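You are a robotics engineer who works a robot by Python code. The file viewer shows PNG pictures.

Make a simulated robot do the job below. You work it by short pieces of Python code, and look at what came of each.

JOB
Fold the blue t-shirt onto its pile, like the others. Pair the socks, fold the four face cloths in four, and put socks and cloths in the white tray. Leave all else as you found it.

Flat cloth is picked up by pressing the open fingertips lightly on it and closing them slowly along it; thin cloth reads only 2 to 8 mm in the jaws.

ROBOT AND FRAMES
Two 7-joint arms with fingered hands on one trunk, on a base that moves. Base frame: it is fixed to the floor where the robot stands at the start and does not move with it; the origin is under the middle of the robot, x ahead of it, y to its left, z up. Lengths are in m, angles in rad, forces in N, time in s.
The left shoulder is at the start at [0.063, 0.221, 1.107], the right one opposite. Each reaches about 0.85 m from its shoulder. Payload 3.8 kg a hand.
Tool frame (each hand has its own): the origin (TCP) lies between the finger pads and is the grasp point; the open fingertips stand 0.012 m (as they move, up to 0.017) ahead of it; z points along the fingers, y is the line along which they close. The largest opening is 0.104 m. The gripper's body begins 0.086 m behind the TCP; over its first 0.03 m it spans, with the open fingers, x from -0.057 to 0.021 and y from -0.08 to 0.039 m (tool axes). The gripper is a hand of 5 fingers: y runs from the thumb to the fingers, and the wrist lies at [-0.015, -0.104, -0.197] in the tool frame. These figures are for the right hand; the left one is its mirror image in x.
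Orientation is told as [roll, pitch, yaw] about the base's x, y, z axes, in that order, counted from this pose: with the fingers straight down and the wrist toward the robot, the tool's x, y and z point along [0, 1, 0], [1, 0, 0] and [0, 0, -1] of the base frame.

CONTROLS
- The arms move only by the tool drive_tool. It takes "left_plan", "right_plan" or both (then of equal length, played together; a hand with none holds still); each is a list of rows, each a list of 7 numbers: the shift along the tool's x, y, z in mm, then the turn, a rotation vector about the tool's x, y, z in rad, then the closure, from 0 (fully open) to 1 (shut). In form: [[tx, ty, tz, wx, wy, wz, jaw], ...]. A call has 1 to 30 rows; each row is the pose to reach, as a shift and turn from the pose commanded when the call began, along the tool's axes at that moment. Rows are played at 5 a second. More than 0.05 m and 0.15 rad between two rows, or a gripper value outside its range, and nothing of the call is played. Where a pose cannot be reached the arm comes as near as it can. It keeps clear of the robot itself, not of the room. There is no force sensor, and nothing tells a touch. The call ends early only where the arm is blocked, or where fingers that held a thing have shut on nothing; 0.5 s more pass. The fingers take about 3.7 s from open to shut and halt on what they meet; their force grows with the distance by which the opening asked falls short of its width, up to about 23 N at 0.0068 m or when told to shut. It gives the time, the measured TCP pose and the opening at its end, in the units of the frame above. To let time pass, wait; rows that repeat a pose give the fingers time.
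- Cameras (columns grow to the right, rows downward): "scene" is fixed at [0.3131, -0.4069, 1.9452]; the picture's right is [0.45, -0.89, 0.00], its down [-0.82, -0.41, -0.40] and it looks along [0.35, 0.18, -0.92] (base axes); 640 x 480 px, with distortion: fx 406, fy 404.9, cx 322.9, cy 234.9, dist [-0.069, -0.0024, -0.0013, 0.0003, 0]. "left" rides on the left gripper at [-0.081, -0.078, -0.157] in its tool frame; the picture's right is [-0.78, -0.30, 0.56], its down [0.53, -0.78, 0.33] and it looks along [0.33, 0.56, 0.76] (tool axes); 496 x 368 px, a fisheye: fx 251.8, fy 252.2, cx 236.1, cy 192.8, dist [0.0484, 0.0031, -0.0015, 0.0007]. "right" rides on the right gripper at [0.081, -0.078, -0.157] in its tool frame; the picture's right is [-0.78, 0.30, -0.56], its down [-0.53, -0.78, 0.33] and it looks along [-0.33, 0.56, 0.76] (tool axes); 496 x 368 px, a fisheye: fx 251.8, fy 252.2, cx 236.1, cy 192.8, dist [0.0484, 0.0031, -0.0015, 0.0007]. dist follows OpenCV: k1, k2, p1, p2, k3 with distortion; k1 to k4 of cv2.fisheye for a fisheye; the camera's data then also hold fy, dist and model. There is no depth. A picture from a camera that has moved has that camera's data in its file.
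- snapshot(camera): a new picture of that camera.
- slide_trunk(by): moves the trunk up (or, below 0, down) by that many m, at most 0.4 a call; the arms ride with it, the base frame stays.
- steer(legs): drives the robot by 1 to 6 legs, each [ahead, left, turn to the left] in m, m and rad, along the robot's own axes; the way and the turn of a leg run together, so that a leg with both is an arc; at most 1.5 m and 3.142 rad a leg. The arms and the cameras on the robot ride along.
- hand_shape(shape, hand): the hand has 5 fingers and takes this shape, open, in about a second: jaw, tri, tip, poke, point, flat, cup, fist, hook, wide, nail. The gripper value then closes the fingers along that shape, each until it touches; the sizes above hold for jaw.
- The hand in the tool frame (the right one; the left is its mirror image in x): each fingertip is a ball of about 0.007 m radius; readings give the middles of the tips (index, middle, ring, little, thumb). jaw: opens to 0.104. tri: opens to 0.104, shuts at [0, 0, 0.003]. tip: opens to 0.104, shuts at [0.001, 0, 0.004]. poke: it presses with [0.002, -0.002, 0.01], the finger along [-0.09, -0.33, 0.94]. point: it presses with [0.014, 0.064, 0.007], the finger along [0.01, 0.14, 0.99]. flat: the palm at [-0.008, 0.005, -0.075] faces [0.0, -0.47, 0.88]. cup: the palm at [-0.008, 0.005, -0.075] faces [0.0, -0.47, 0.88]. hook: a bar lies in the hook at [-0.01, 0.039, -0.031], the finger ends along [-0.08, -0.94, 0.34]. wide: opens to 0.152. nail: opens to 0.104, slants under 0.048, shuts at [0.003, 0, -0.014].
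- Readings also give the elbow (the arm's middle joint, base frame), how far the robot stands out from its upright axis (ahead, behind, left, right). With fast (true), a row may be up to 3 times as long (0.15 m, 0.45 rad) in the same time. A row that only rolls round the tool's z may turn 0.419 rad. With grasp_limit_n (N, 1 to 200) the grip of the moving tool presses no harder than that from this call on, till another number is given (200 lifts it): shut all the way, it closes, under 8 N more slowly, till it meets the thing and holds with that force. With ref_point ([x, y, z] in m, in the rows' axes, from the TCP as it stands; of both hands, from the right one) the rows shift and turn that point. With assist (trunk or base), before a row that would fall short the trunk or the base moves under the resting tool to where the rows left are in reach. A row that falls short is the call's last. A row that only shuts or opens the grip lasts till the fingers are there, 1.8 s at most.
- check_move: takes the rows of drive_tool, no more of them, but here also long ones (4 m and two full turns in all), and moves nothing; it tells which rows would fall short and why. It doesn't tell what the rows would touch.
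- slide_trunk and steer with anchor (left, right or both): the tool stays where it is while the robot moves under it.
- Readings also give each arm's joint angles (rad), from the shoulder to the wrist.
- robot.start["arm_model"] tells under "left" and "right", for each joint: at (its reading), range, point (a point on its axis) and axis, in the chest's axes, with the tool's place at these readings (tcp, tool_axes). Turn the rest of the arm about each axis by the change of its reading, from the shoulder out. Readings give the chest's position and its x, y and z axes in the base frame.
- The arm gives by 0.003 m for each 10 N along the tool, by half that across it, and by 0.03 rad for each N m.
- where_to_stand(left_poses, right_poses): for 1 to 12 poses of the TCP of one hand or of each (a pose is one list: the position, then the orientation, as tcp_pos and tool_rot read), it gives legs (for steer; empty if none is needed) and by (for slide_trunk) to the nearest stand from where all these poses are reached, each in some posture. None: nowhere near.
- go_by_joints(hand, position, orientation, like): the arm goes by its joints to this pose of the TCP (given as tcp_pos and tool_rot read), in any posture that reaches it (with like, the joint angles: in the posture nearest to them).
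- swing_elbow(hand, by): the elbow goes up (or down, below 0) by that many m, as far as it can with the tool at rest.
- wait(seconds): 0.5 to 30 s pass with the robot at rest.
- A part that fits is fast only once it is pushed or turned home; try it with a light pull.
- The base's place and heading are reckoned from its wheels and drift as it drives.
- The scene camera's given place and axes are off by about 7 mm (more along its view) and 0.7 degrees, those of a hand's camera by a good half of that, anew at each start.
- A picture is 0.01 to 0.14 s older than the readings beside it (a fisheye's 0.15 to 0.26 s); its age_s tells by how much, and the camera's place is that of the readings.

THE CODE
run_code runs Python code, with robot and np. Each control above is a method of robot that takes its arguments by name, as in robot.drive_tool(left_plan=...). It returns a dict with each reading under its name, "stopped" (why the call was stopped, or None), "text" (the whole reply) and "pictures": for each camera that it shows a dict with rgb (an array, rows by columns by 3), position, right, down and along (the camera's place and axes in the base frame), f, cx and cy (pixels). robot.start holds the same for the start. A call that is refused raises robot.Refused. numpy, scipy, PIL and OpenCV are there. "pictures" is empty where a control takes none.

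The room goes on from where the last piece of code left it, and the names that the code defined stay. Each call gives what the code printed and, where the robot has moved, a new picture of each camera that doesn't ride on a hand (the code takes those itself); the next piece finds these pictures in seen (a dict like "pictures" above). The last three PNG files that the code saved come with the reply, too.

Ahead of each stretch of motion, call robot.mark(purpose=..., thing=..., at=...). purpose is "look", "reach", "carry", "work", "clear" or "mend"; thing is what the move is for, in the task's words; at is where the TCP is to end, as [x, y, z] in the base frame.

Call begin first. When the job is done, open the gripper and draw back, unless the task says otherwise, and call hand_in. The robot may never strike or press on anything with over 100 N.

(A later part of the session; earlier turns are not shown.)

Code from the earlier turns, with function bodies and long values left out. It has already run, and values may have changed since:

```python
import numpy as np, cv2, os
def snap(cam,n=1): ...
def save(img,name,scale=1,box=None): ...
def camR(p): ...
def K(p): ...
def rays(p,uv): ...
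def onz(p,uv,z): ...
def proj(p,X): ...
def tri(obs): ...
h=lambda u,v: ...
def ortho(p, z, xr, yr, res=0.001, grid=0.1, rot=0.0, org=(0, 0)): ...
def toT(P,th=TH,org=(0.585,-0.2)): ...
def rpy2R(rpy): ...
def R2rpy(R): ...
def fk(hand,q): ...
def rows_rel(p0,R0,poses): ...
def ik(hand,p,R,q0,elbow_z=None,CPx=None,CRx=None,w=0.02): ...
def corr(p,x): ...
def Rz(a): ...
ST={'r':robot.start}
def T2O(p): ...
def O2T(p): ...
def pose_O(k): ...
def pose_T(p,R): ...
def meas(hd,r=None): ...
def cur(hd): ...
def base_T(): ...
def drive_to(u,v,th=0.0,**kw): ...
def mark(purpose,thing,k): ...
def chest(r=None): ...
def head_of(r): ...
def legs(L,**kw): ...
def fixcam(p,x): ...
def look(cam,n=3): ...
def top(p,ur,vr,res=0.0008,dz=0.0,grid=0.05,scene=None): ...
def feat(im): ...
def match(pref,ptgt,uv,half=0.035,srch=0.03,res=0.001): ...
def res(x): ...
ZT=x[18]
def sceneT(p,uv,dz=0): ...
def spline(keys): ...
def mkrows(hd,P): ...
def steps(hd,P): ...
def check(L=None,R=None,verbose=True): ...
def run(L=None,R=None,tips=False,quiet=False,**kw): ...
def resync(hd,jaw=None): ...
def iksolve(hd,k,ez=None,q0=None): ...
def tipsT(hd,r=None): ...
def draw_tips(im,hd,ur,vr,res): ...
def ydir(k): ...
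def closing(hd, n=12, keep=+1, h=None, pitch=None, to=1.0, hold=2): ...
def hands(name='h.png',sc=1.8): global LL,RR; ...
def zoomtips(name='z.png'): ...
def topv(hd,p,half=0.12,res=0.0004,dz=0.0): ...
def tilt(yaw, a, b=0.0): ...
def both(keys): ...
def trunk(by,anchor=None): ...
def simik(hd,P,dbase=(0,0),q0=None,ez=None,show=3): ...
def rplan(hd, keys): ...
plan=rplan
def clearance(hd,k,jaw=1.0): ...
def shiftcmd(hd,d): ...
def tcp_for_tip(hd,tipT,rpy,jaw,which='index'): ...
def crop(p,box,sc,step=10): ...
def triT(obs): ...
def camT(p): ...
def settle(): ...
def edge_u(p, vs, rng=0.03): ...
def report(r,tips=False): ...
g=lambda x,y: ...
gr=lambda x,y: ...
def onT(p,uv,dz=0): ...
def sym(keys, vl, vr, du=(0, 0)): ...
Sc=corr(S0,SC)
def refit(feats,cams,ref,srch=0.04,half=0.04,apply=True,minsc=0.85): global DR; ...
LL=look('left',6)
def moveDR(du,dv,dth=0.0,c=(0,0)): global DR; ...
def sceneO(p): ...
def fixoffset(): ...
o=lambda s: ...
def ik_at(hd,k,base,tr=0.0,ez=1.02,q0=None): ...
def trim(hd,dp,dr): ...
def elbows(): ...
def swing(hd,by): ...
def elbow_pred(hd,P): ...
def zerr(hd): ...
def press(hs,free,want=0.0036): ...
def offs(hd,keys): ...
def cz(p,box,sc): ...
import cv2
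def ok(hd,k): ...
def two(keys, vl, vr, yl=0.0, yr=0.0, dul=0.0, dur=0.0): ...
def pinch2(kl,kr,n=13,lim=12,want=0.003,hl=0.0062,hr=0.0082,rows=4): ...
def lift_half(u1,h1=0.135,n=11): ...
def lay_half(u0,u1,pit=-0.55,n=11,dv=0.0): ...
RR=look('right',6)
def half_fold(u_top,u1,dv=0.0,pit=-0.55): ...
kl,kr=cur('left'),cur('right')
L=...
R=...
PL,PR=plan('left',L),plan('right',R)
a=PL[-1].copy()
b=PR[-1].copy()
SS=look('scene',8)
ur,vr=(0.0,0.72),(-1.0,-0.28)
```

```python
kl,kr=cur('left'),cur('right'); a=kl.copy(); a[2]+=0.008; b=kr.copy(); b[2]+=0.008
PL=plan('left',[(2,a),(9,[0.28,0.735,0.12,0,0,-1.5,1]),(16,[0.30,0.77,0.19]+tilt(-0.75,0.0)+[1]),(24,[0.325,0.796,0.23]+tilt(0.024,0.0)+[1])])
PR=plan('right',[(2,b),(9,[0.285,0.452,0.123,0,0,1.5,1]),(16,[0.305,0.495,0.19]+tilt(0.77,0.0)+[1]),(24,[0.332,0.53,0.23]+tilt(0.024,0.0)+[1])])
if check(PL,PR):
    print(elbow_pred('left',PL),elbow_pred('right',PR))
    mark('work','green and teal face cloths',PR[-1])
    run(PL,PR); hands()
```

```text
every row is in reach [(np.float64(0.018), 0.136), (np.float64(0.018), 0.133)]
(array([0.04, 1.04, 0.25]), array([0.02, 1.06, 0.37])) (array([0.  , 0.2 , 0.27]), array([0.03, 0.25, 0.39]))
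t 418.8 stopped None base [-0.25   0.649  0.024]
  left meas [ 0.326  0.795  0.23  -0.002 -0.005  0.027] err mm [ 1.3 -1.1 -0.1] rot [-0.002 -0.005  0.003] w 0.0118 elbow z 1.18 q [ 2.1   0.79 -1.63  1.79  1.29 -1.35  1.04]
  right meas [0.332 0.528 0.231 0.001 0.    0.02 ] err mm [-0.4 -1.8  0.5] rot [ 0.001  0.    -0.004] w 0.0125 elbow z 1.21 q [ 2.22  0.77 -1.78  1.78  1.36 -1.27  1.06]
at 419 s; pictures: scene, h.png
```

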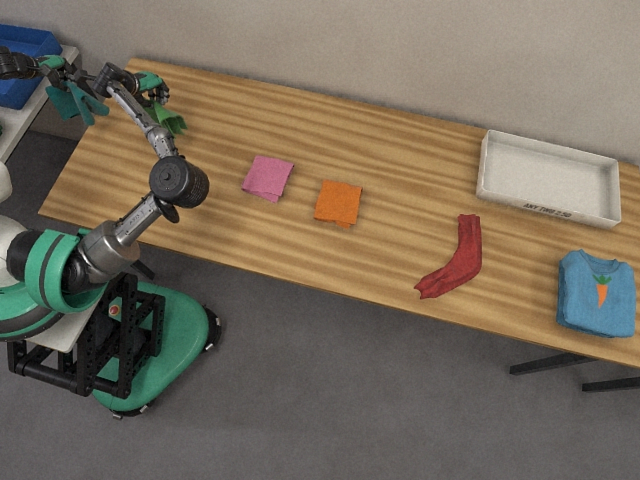

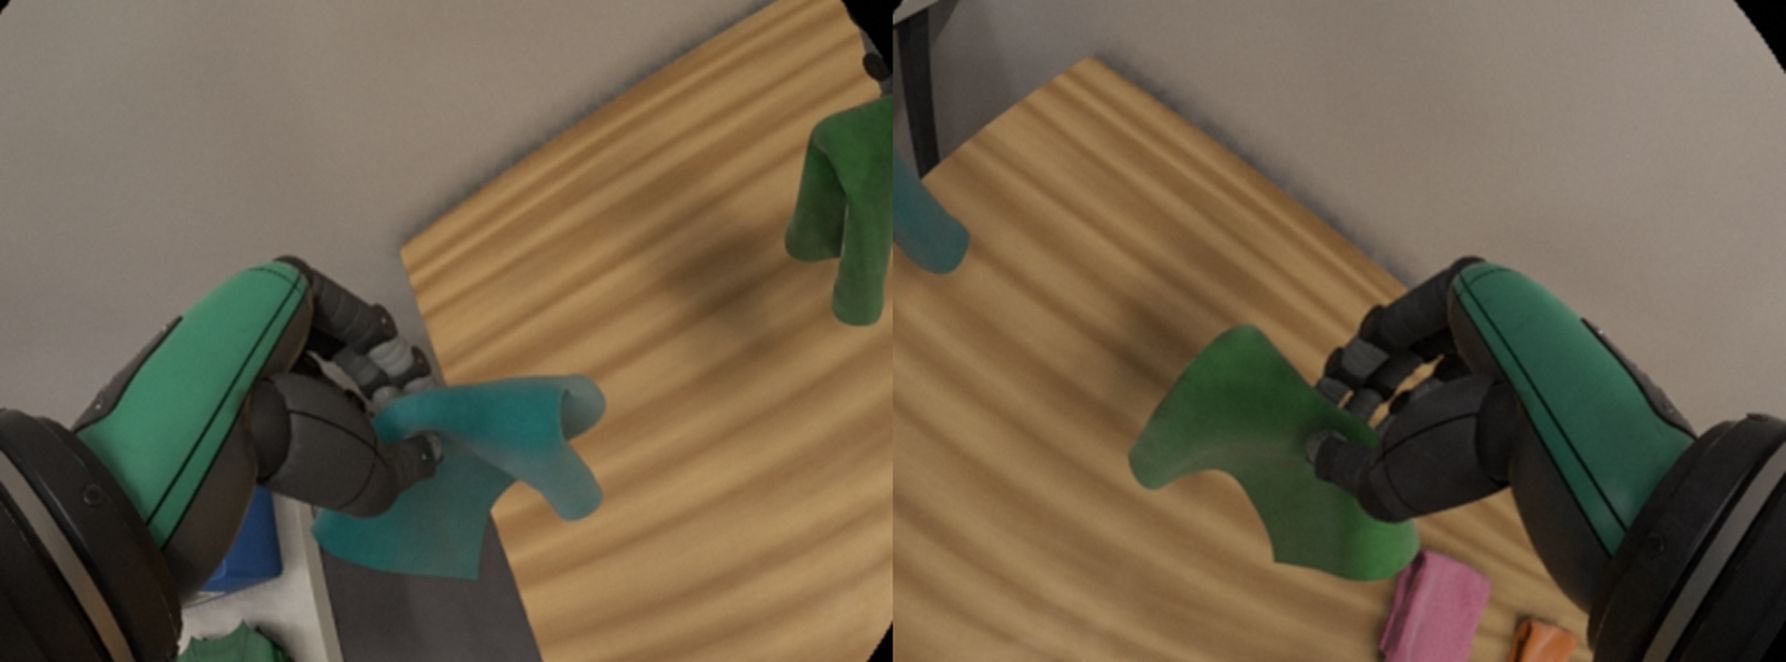

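```python
mark('carry','green and teal face cloths',[0.30,-0.82,0.23])
drive_to(-0.29,-0.687,0.0)
hands(); SS=look('scene',6)
```

```text
t 427.0 stopped None base [-0.257 -0.69   0.052]
  left meas [ 0.314 -0.525  0.229 -0.001 -0.005  0.053] err mm [ 1.7 -1.2 -0.6] rot [-0.001 -0.005  0.   ] w 0.0118 elbow z 1.18 q [ 2.1   0.79 -1.63  1.79  1.29 -1.35  1.04]
  right meas [ 0.327 -0.791  0.23   0.002  0.002  0.05 ] err mm [ 0.5 -1.8 -0.3] rot [ 0.002  0.002 -0.003] w 0.0125 elbow z 1.21 q [ 2.22  0.77 -1.78  1.78  1.36 -1.27  1.06]
at 428 s; pictures: scene, h.png
```

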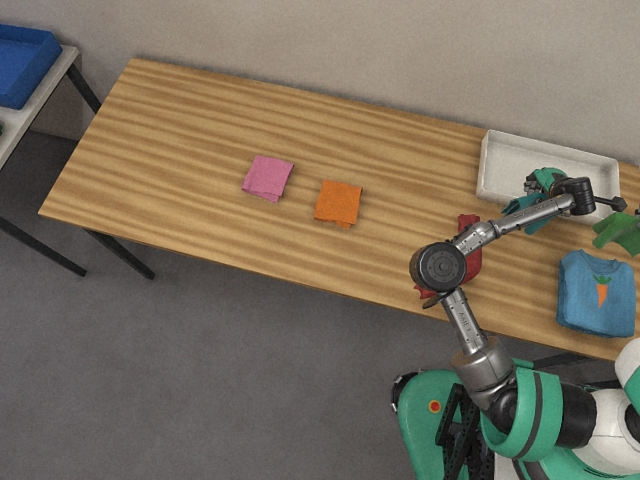

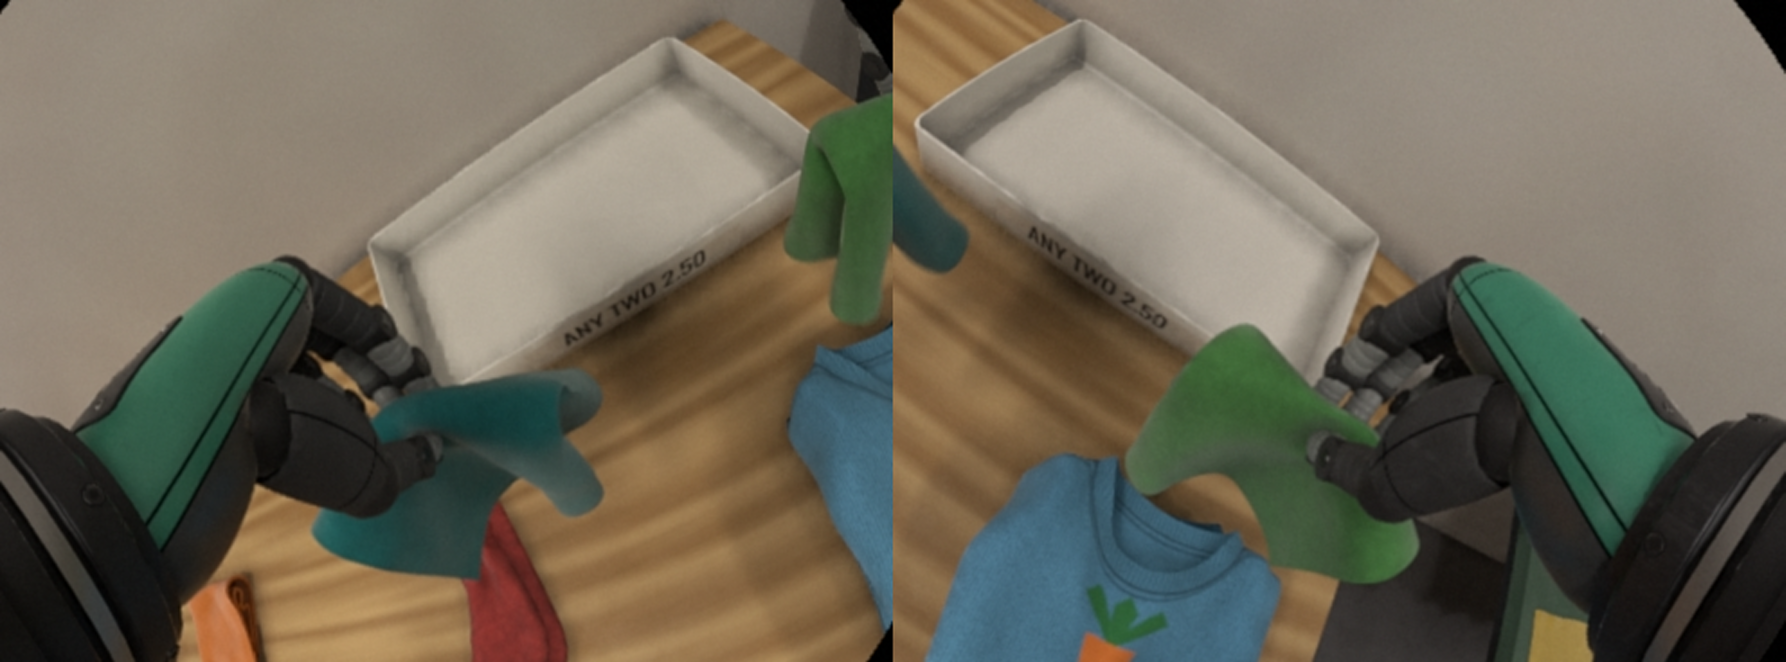

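```python
print('far-left',triT([(LL,g(369,244)),(RR,gr(1082,19))]))
print('far-right',triT([(LL,g(672,37)),(RR,gr(1378,240))]))
print('floor far-right',triT([(LL,g(672,74)),(RR,gr(1345,255))]))
print('near-left',onT(RR,[gr(916,122)],0.062))
print('collar',triT([(LL,g(818,346)),(RR,gr(1119,457))]))
ur,vr=(0.3,0.72),(-1.0,-0.38)
save(np.vstack([top(LL,ur,vr,0.0008,0.062,0.05),top(RR,ur,vr,0.0008,0.062,0.05)]),'t.png',1)
```

```text
far-left (array([ 0.67 , -0.41 ,  0.044]), [0.0028, 0.0028])
far-right (array([ 0.682, -0.864,  0.044]), [0.0005, 0.0005])
floor far-right (array([ 0.681, -0.852, -0.008]), [0.0012, 0.0012])
near-left [[ 0.422 -0.434  0.062]]
collar (array([ 0.308, -0.743,  0.045]), [0.0009, 0.0009])
at 428 s; pictures: t.png
```

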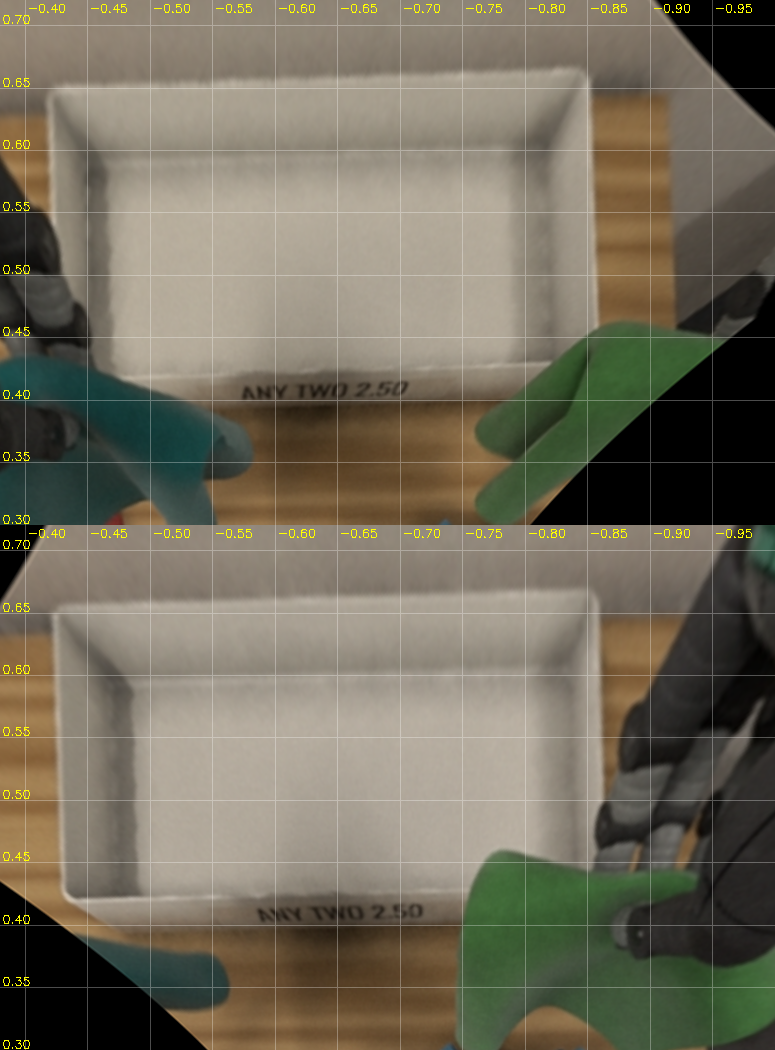

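```python
moveDR(0.012,0.045,0.028,(0.531,-0.687))
ur,vr=(-0.05,0.72),(-1.05,-0.3)
save(np.hstack([top(LL,ur,vr,0.0012,0.0,0.05),top(RR,ur,vr,0.0012,0.0,0.05),top(Sc,ur,vr,0.0012,0.0,0.05)]),'t.png',1)
# where is the robot's body in the scene picture?
im=cz(SS,(380,300,640,480),4)
So=sceneO(SS)
for z in (ZT,):
    for u in (0.0,-0.05,-0.1,-0.15):
        pts=proj(So,np.array([T2O([u,v,z]) for v in np.linspace(-0.45,-0.95,8)]))
        cv2.polylines(im,[((pts-[380,300])*4).astype(np.int32)],False,(255,0,0),1)
save(im,'z.png',1); print(ST['r']['stands out'],cur('left').round(3),cur('right').round(3))
```

```text
DR [-0.03   0.041  0.064] base [-0.27  -0.712  0.024]
[0.64, 0.38, 0.48, 0.48] [ 0.303 -0.562  0.23   0.     0.     0.024  1.   ] [ 0.31  -0.828  0.23   0.     0.     0.024  1.   ]
at 428 s; pictures: t.png, z.png
```

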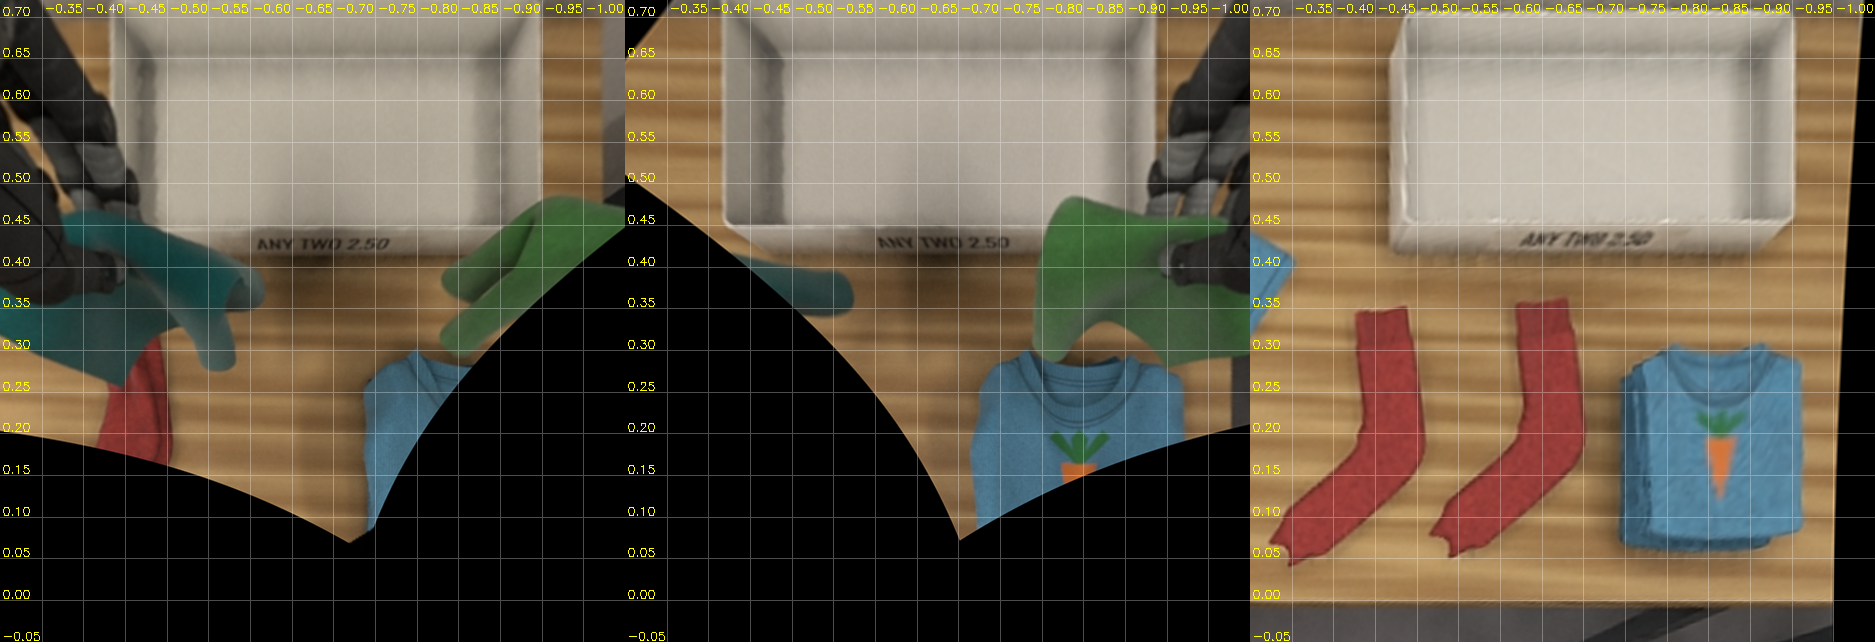

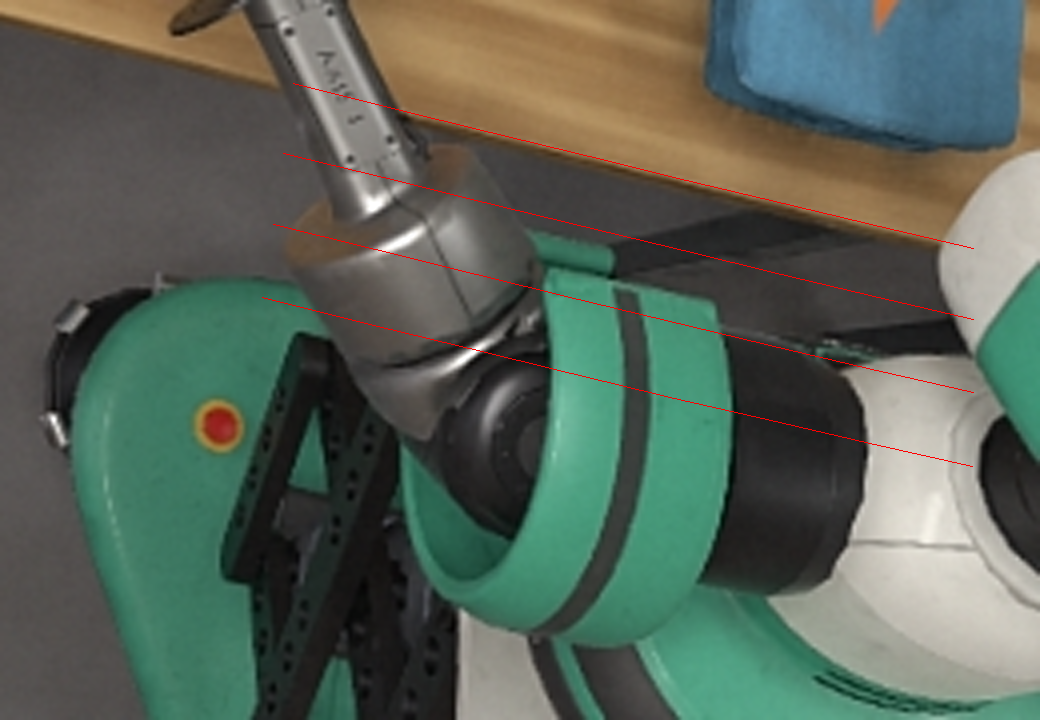

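```python
drive_to(-0.19,-0.687,0.0)
hands(); print(cur('left').round(3),cur('right').round(3))
ur,vr=(0.3,0.72),(-1.0,-0.38)
save(np.vstack([top(LL,ur,vr,0.0008,0.06,0.05),top(RR,ur,vr,0.0008,0.06,0.05)]),'t.png',1)
```

```text
t 430.9 stopped None base [-0.19  -0.683 -0.   ]
  left meas [ 0.388 -0.55   0.231 -0.002 -0.007  0.002] err mm [ 1.5 -1.3  0.5] rot [-0.002 -0.007 -0.001] w 0.0118 elbow z 1.18 q [ 2.1   0.79 -1.63  1.79  1.29 -1.35  1.04]
  right meas [ 0.388 -0.817  0.231  0.002  0.    -0.001] err mm [ 0.2 -1.8  1. ] rot [ 0.002  0.    -0.004] w 0.0125 elbow z 1.21 q [ 2.22  0.77 -1.78  1.78  1.36 -1.27  1.06]
[ 0.387 -0.549  0.23   0.     0.     0.003  1.   ] [ 0.388 -0.815  0.23   0.     0.     0.003  1.   ]
at 431 s; pictures: scene, h.png, t.png
```

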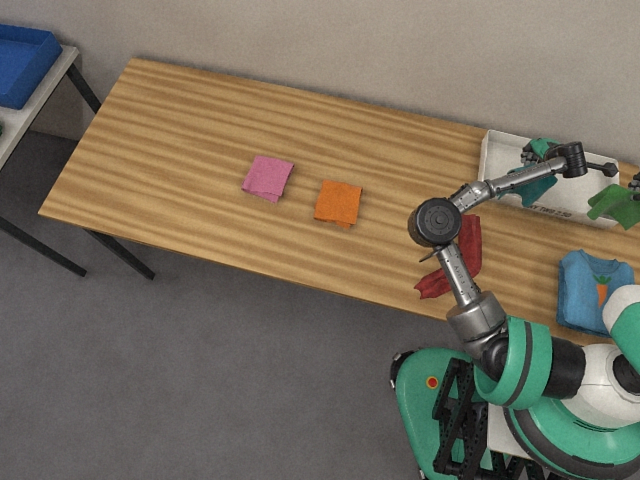

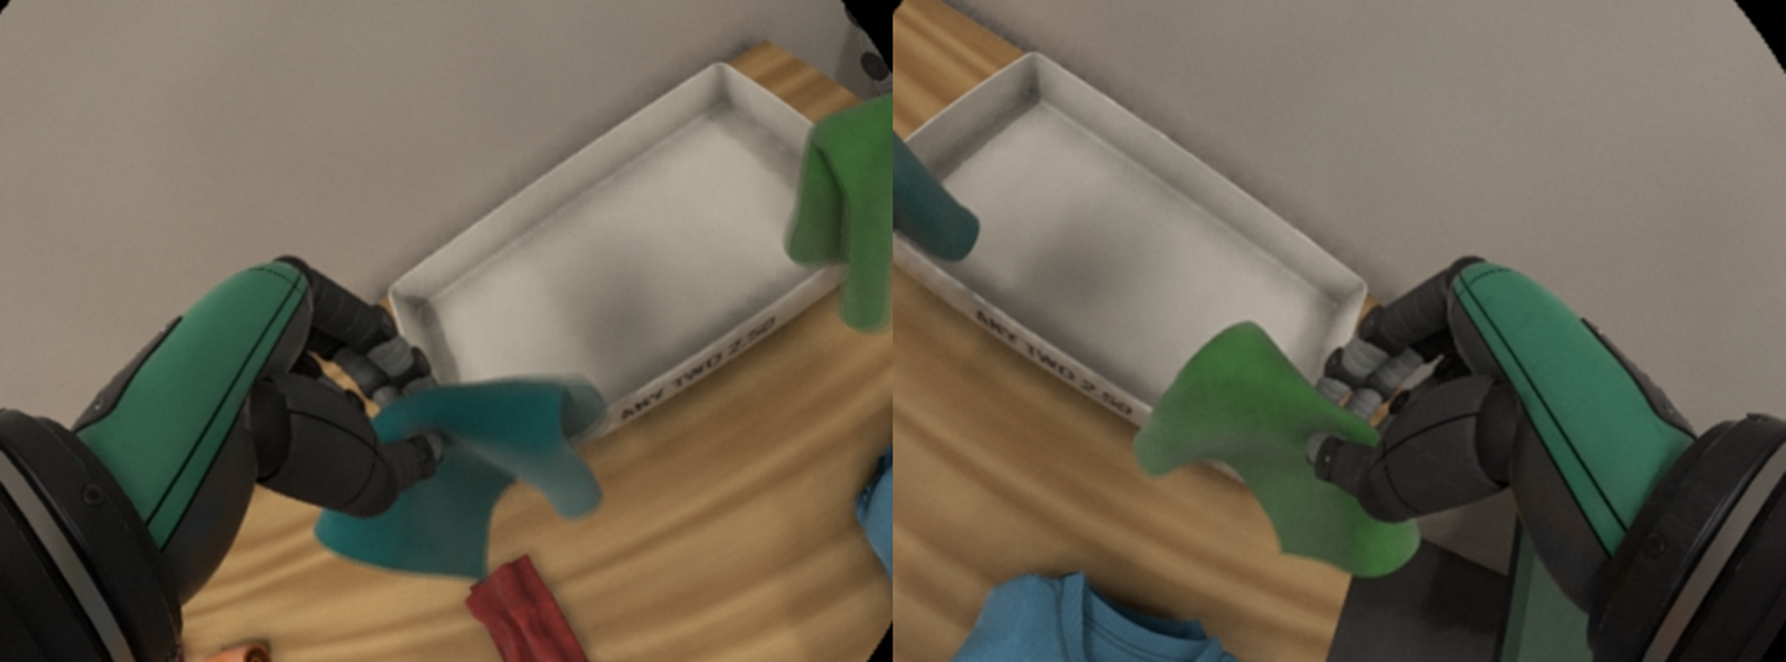

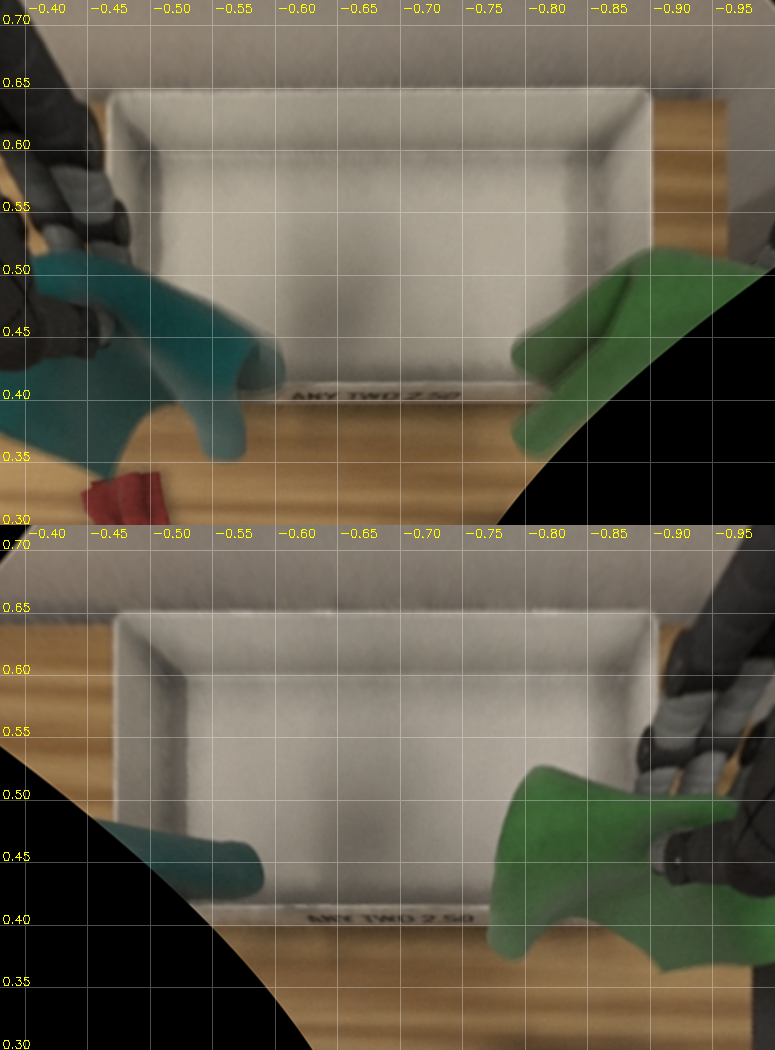

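```python
vL,vR=-0.553,-0.818
def tw(keys,dzr=0.002):
    return plan('left',[(n,[u-0.001,vL,z,0,p,0,j]) for n,u,z,p,j in keys]),plan('right',[(n,[u,vR,z+dzr,0,p,0,j]) for n,u,z,p,j in keys])
full=[(4,0.372,0.155,0,1),(6,0.385,0.138,0.05,1),(10,0.44,0.127,0.2,1),(14,0.49,0.105,0.25,1),(18,0.535,0.06,0.2,1),(22,0.562,0.025,0.1,1)]
PL,PR=tw(full); good=check(PL,PR); print(elbow_pred('left',PL),elbow_pred('right',PR))
if good:
    PL,PR=tw(full[:4])
    mark('carry','green and teal face cloths',[0.562,vR,0.027])
    run(PL,PR); hands(); SS=look('scene',4); save(cz(SS,(465,120,640,250),7),'z.png',1)
```

```text
every row is in reach [(np.float64(0.026), 0.044), (np.float64(0.025), 0.044)]
(array([ 0.16, -0.45,  0.27]), array([ 0.16, -0.45,  0.27])) (array([ 0.16, -0.92,  0.28]), array([ 0.16, -0.92,  0.28]))
t 437.5 stopped None base [-0.19  -0.683 -0.   ]
  left meas [ 0.492 -0.554  0.106 -0.002  0.242  0.002] err mm [ 3.3 -1.   0.6] rot [-0.002 -0.008  0.002] w 0.0116 elbow z 1.13 q [ 1.84  0.4  -1.68  1.02  1.44 -1.22  0.66]
  right meas [ 0.492 -0.82   0.108  0.001  0.246 -0.003] err mm [ 1.9 -1.9  0.6] rot [ 0.001 -0.004 -0.004] w 0.0096 elbow z 1.15 q [ 1.91  0.4  -1.8   1.02  1.54 -1.18  0.65]
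at 438 s; pictures: scene, h.png, z.png
```

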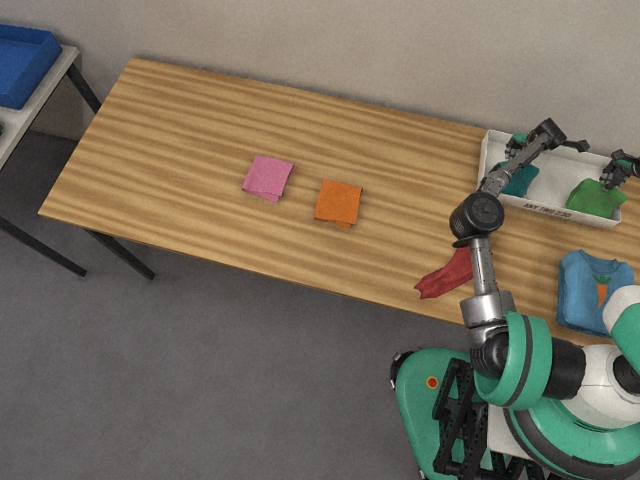

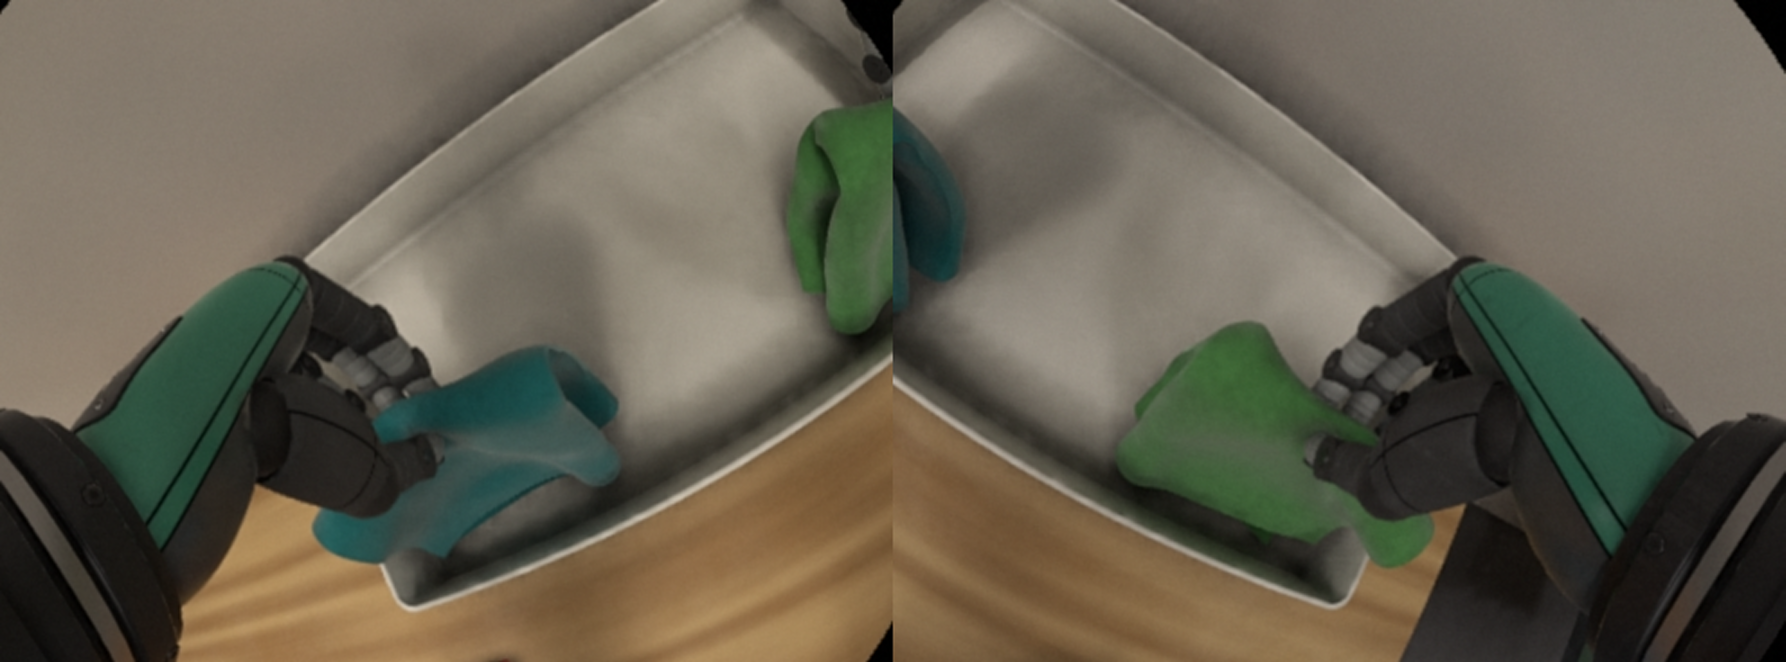

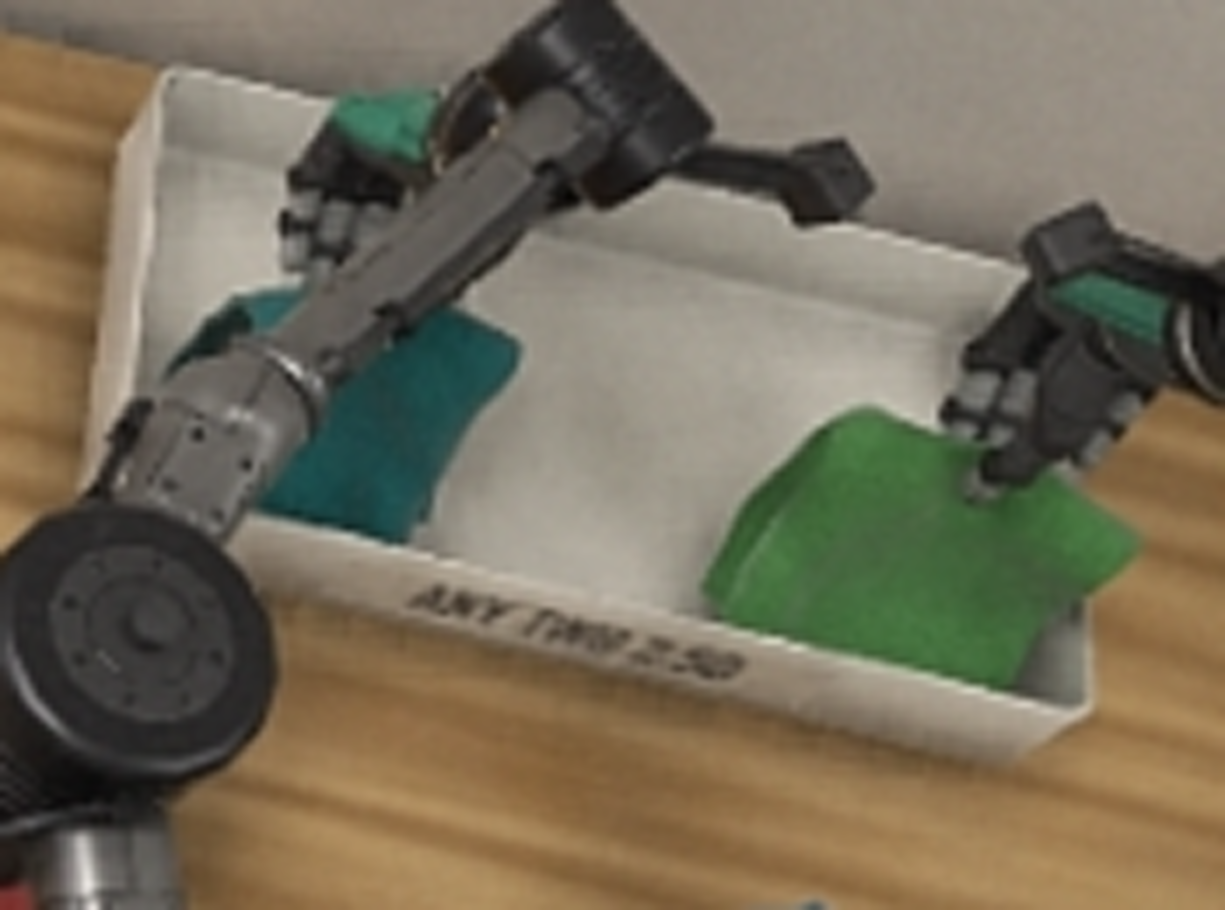

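```python
vL,vR=-0.555,-0.815
PL,PR=tw([(4,0.533,0.066,0.2,1),(9,0.565,0.024,0.1,1)])
if check(PL,PR):
    run(PL,PR); hands(); SS=look('scene',4); save(cz(SS,(465,120,640,250),7),'z.png',1)
    ur,vr=(0.39,0.67),(-0.93,-0.44)
    save(np.vstack([draw_tips(top(LL,ur,vr,0.0005,0.012,0.02),'left',ur,vr,0.0005),draw_tips(top(RR,ur,vr,0.0005,0.012,0.02),'right',ur,vr,0.0005)]),'t.png',1)
```

```text
every row is in reach [(np.float64(0.019), 0.026), (np.float64(0.019), 0.026)]
t 439.9 stopped None base [-0.19  -0.683 -0.   ]
  left meas [ 0.567 -0.556  0.026 -0.     0.091 -0.001] err mm [ 3.2 -1.3  1.8] rot [-0.    -0.009 -0.001] w 0.0114 elbow z 1.08 q [ 1.65  0.11 -1.64  0.45  1.38 -0.92  0.42]
  right meas [ 0.565 -0.817  0.028 -0.002  0.101 -0.003] err mm [ 0.3 -1.9  1.8] rot [-0.002  0.001 -0.003] w 0.0099 elbow z 1.08 q [ 1.68  0.11 -1.75  0.45  1.49 -0.92  0.42]
at 440 s; pictures: scene, h.png, z.png, t.png
```

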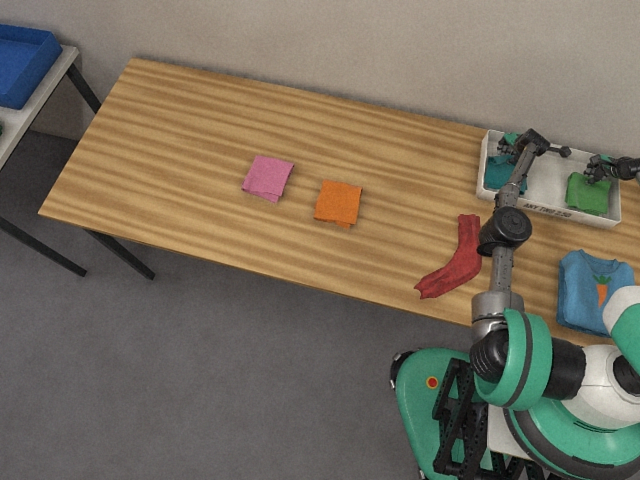

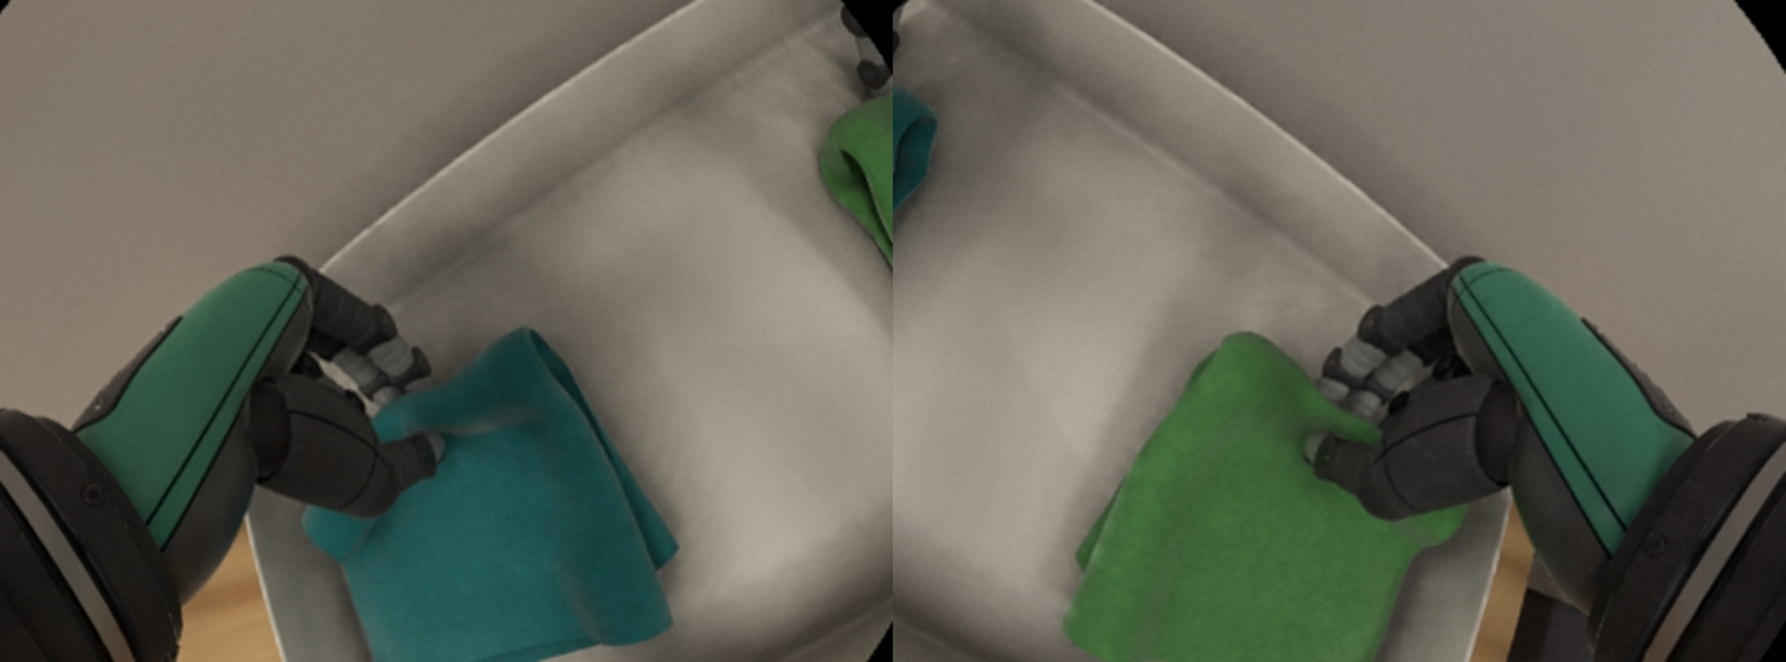

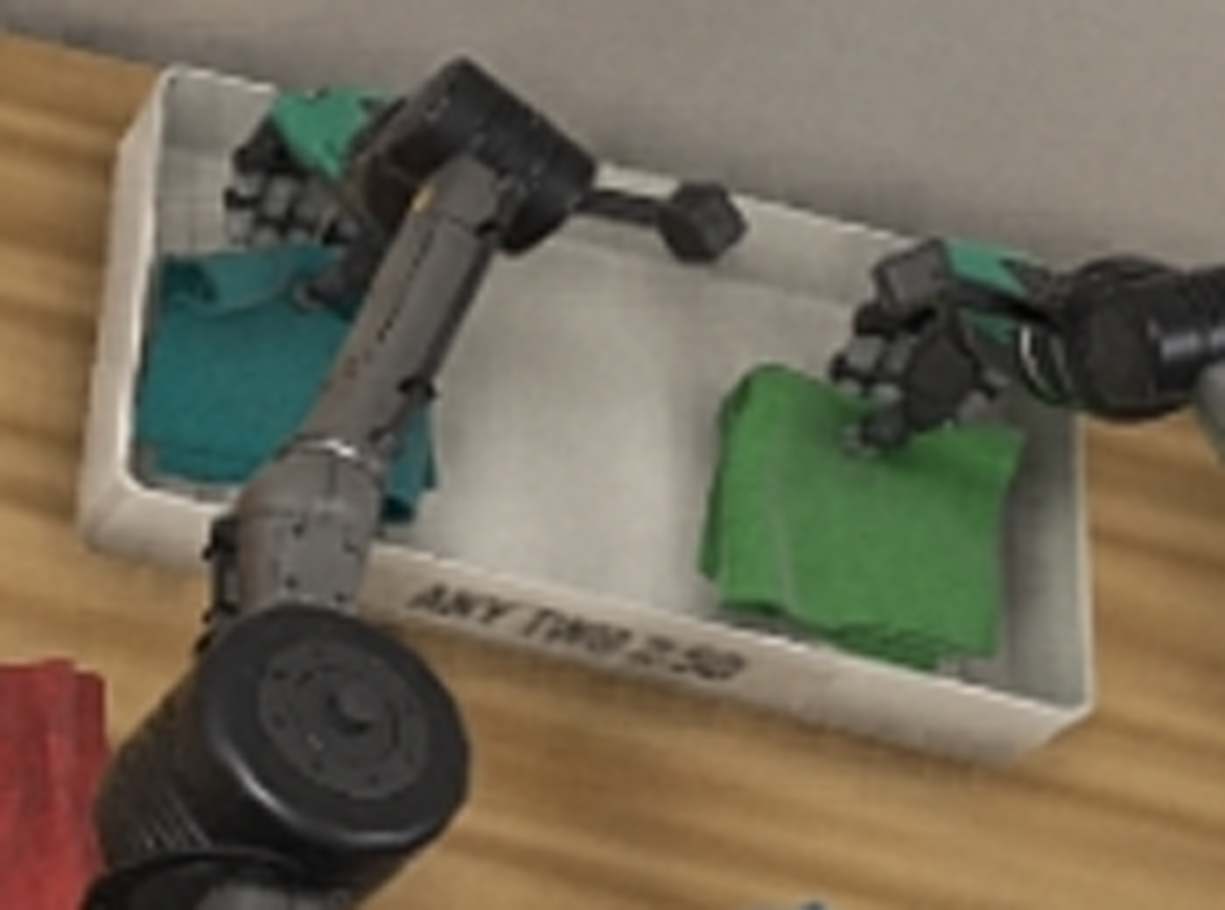

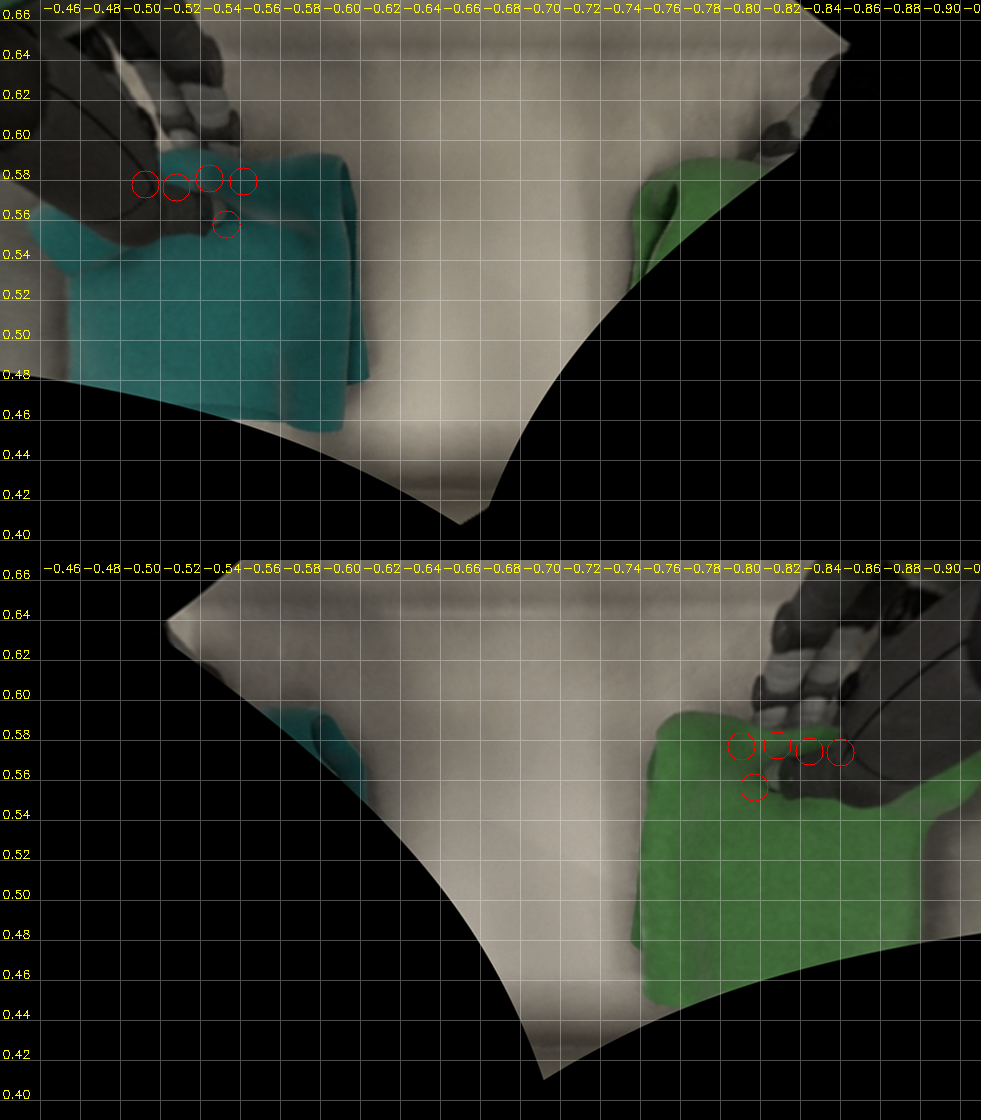

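```python
PL,PR=tw([(6,0.578,0.026,0.0,0.72),(8,0.586,0.03,-0.05,0.7),(12,0.58,0.09,-0.05,0.62),(18,0.47,0.14,0.0,0.56)])
if check(PL,PR):
    mark('clear','green and teal face cloths',PR[-1])
    run(PL,PR); hands(); SS=look('scene',4); save(cz(SS,(465,120,640,250),7),'z.png',1)
    ur,vr=(0.39,0.67),(-0.93,-0.44)
    save(np.vstack([top(LL,ur,vr,0.0005,0.015,0.02),top(RR,ur,vr,0.0005,0.015,0.02)]),'t.png',1)
```

```text
every row is in reach [(np.float64(0.028), 0.03), (np.float64(0.028), 0.03)]
t 443.9 stopped None base [-0.19  -0.683 -0.   ]
  left meas [ 0.472 -0.556  0.141 -0.004 -0.012  0.003] err mm [ 3.  -1.5  0.5] rot [-0.004 -0.012  0.003] w 0.0439 elbow z 1.15 q [ 1.96  0.62 -1.75  1.48  1.2  -1.1   0.98]
  right meas [ 0.471 -0.817  0.143 -0.    -0.005 -0.003] err mm [ 1.3 -1.9  1.1] rot [-0.    -0.005 -0.003] w 0.0435 elbow z 1.18 q [ 2.07  0.6  -1.9   1.47  1.3  -1.03  1.  ]
at 444 s; pictures: scene, h.png, z.png, t.png
```

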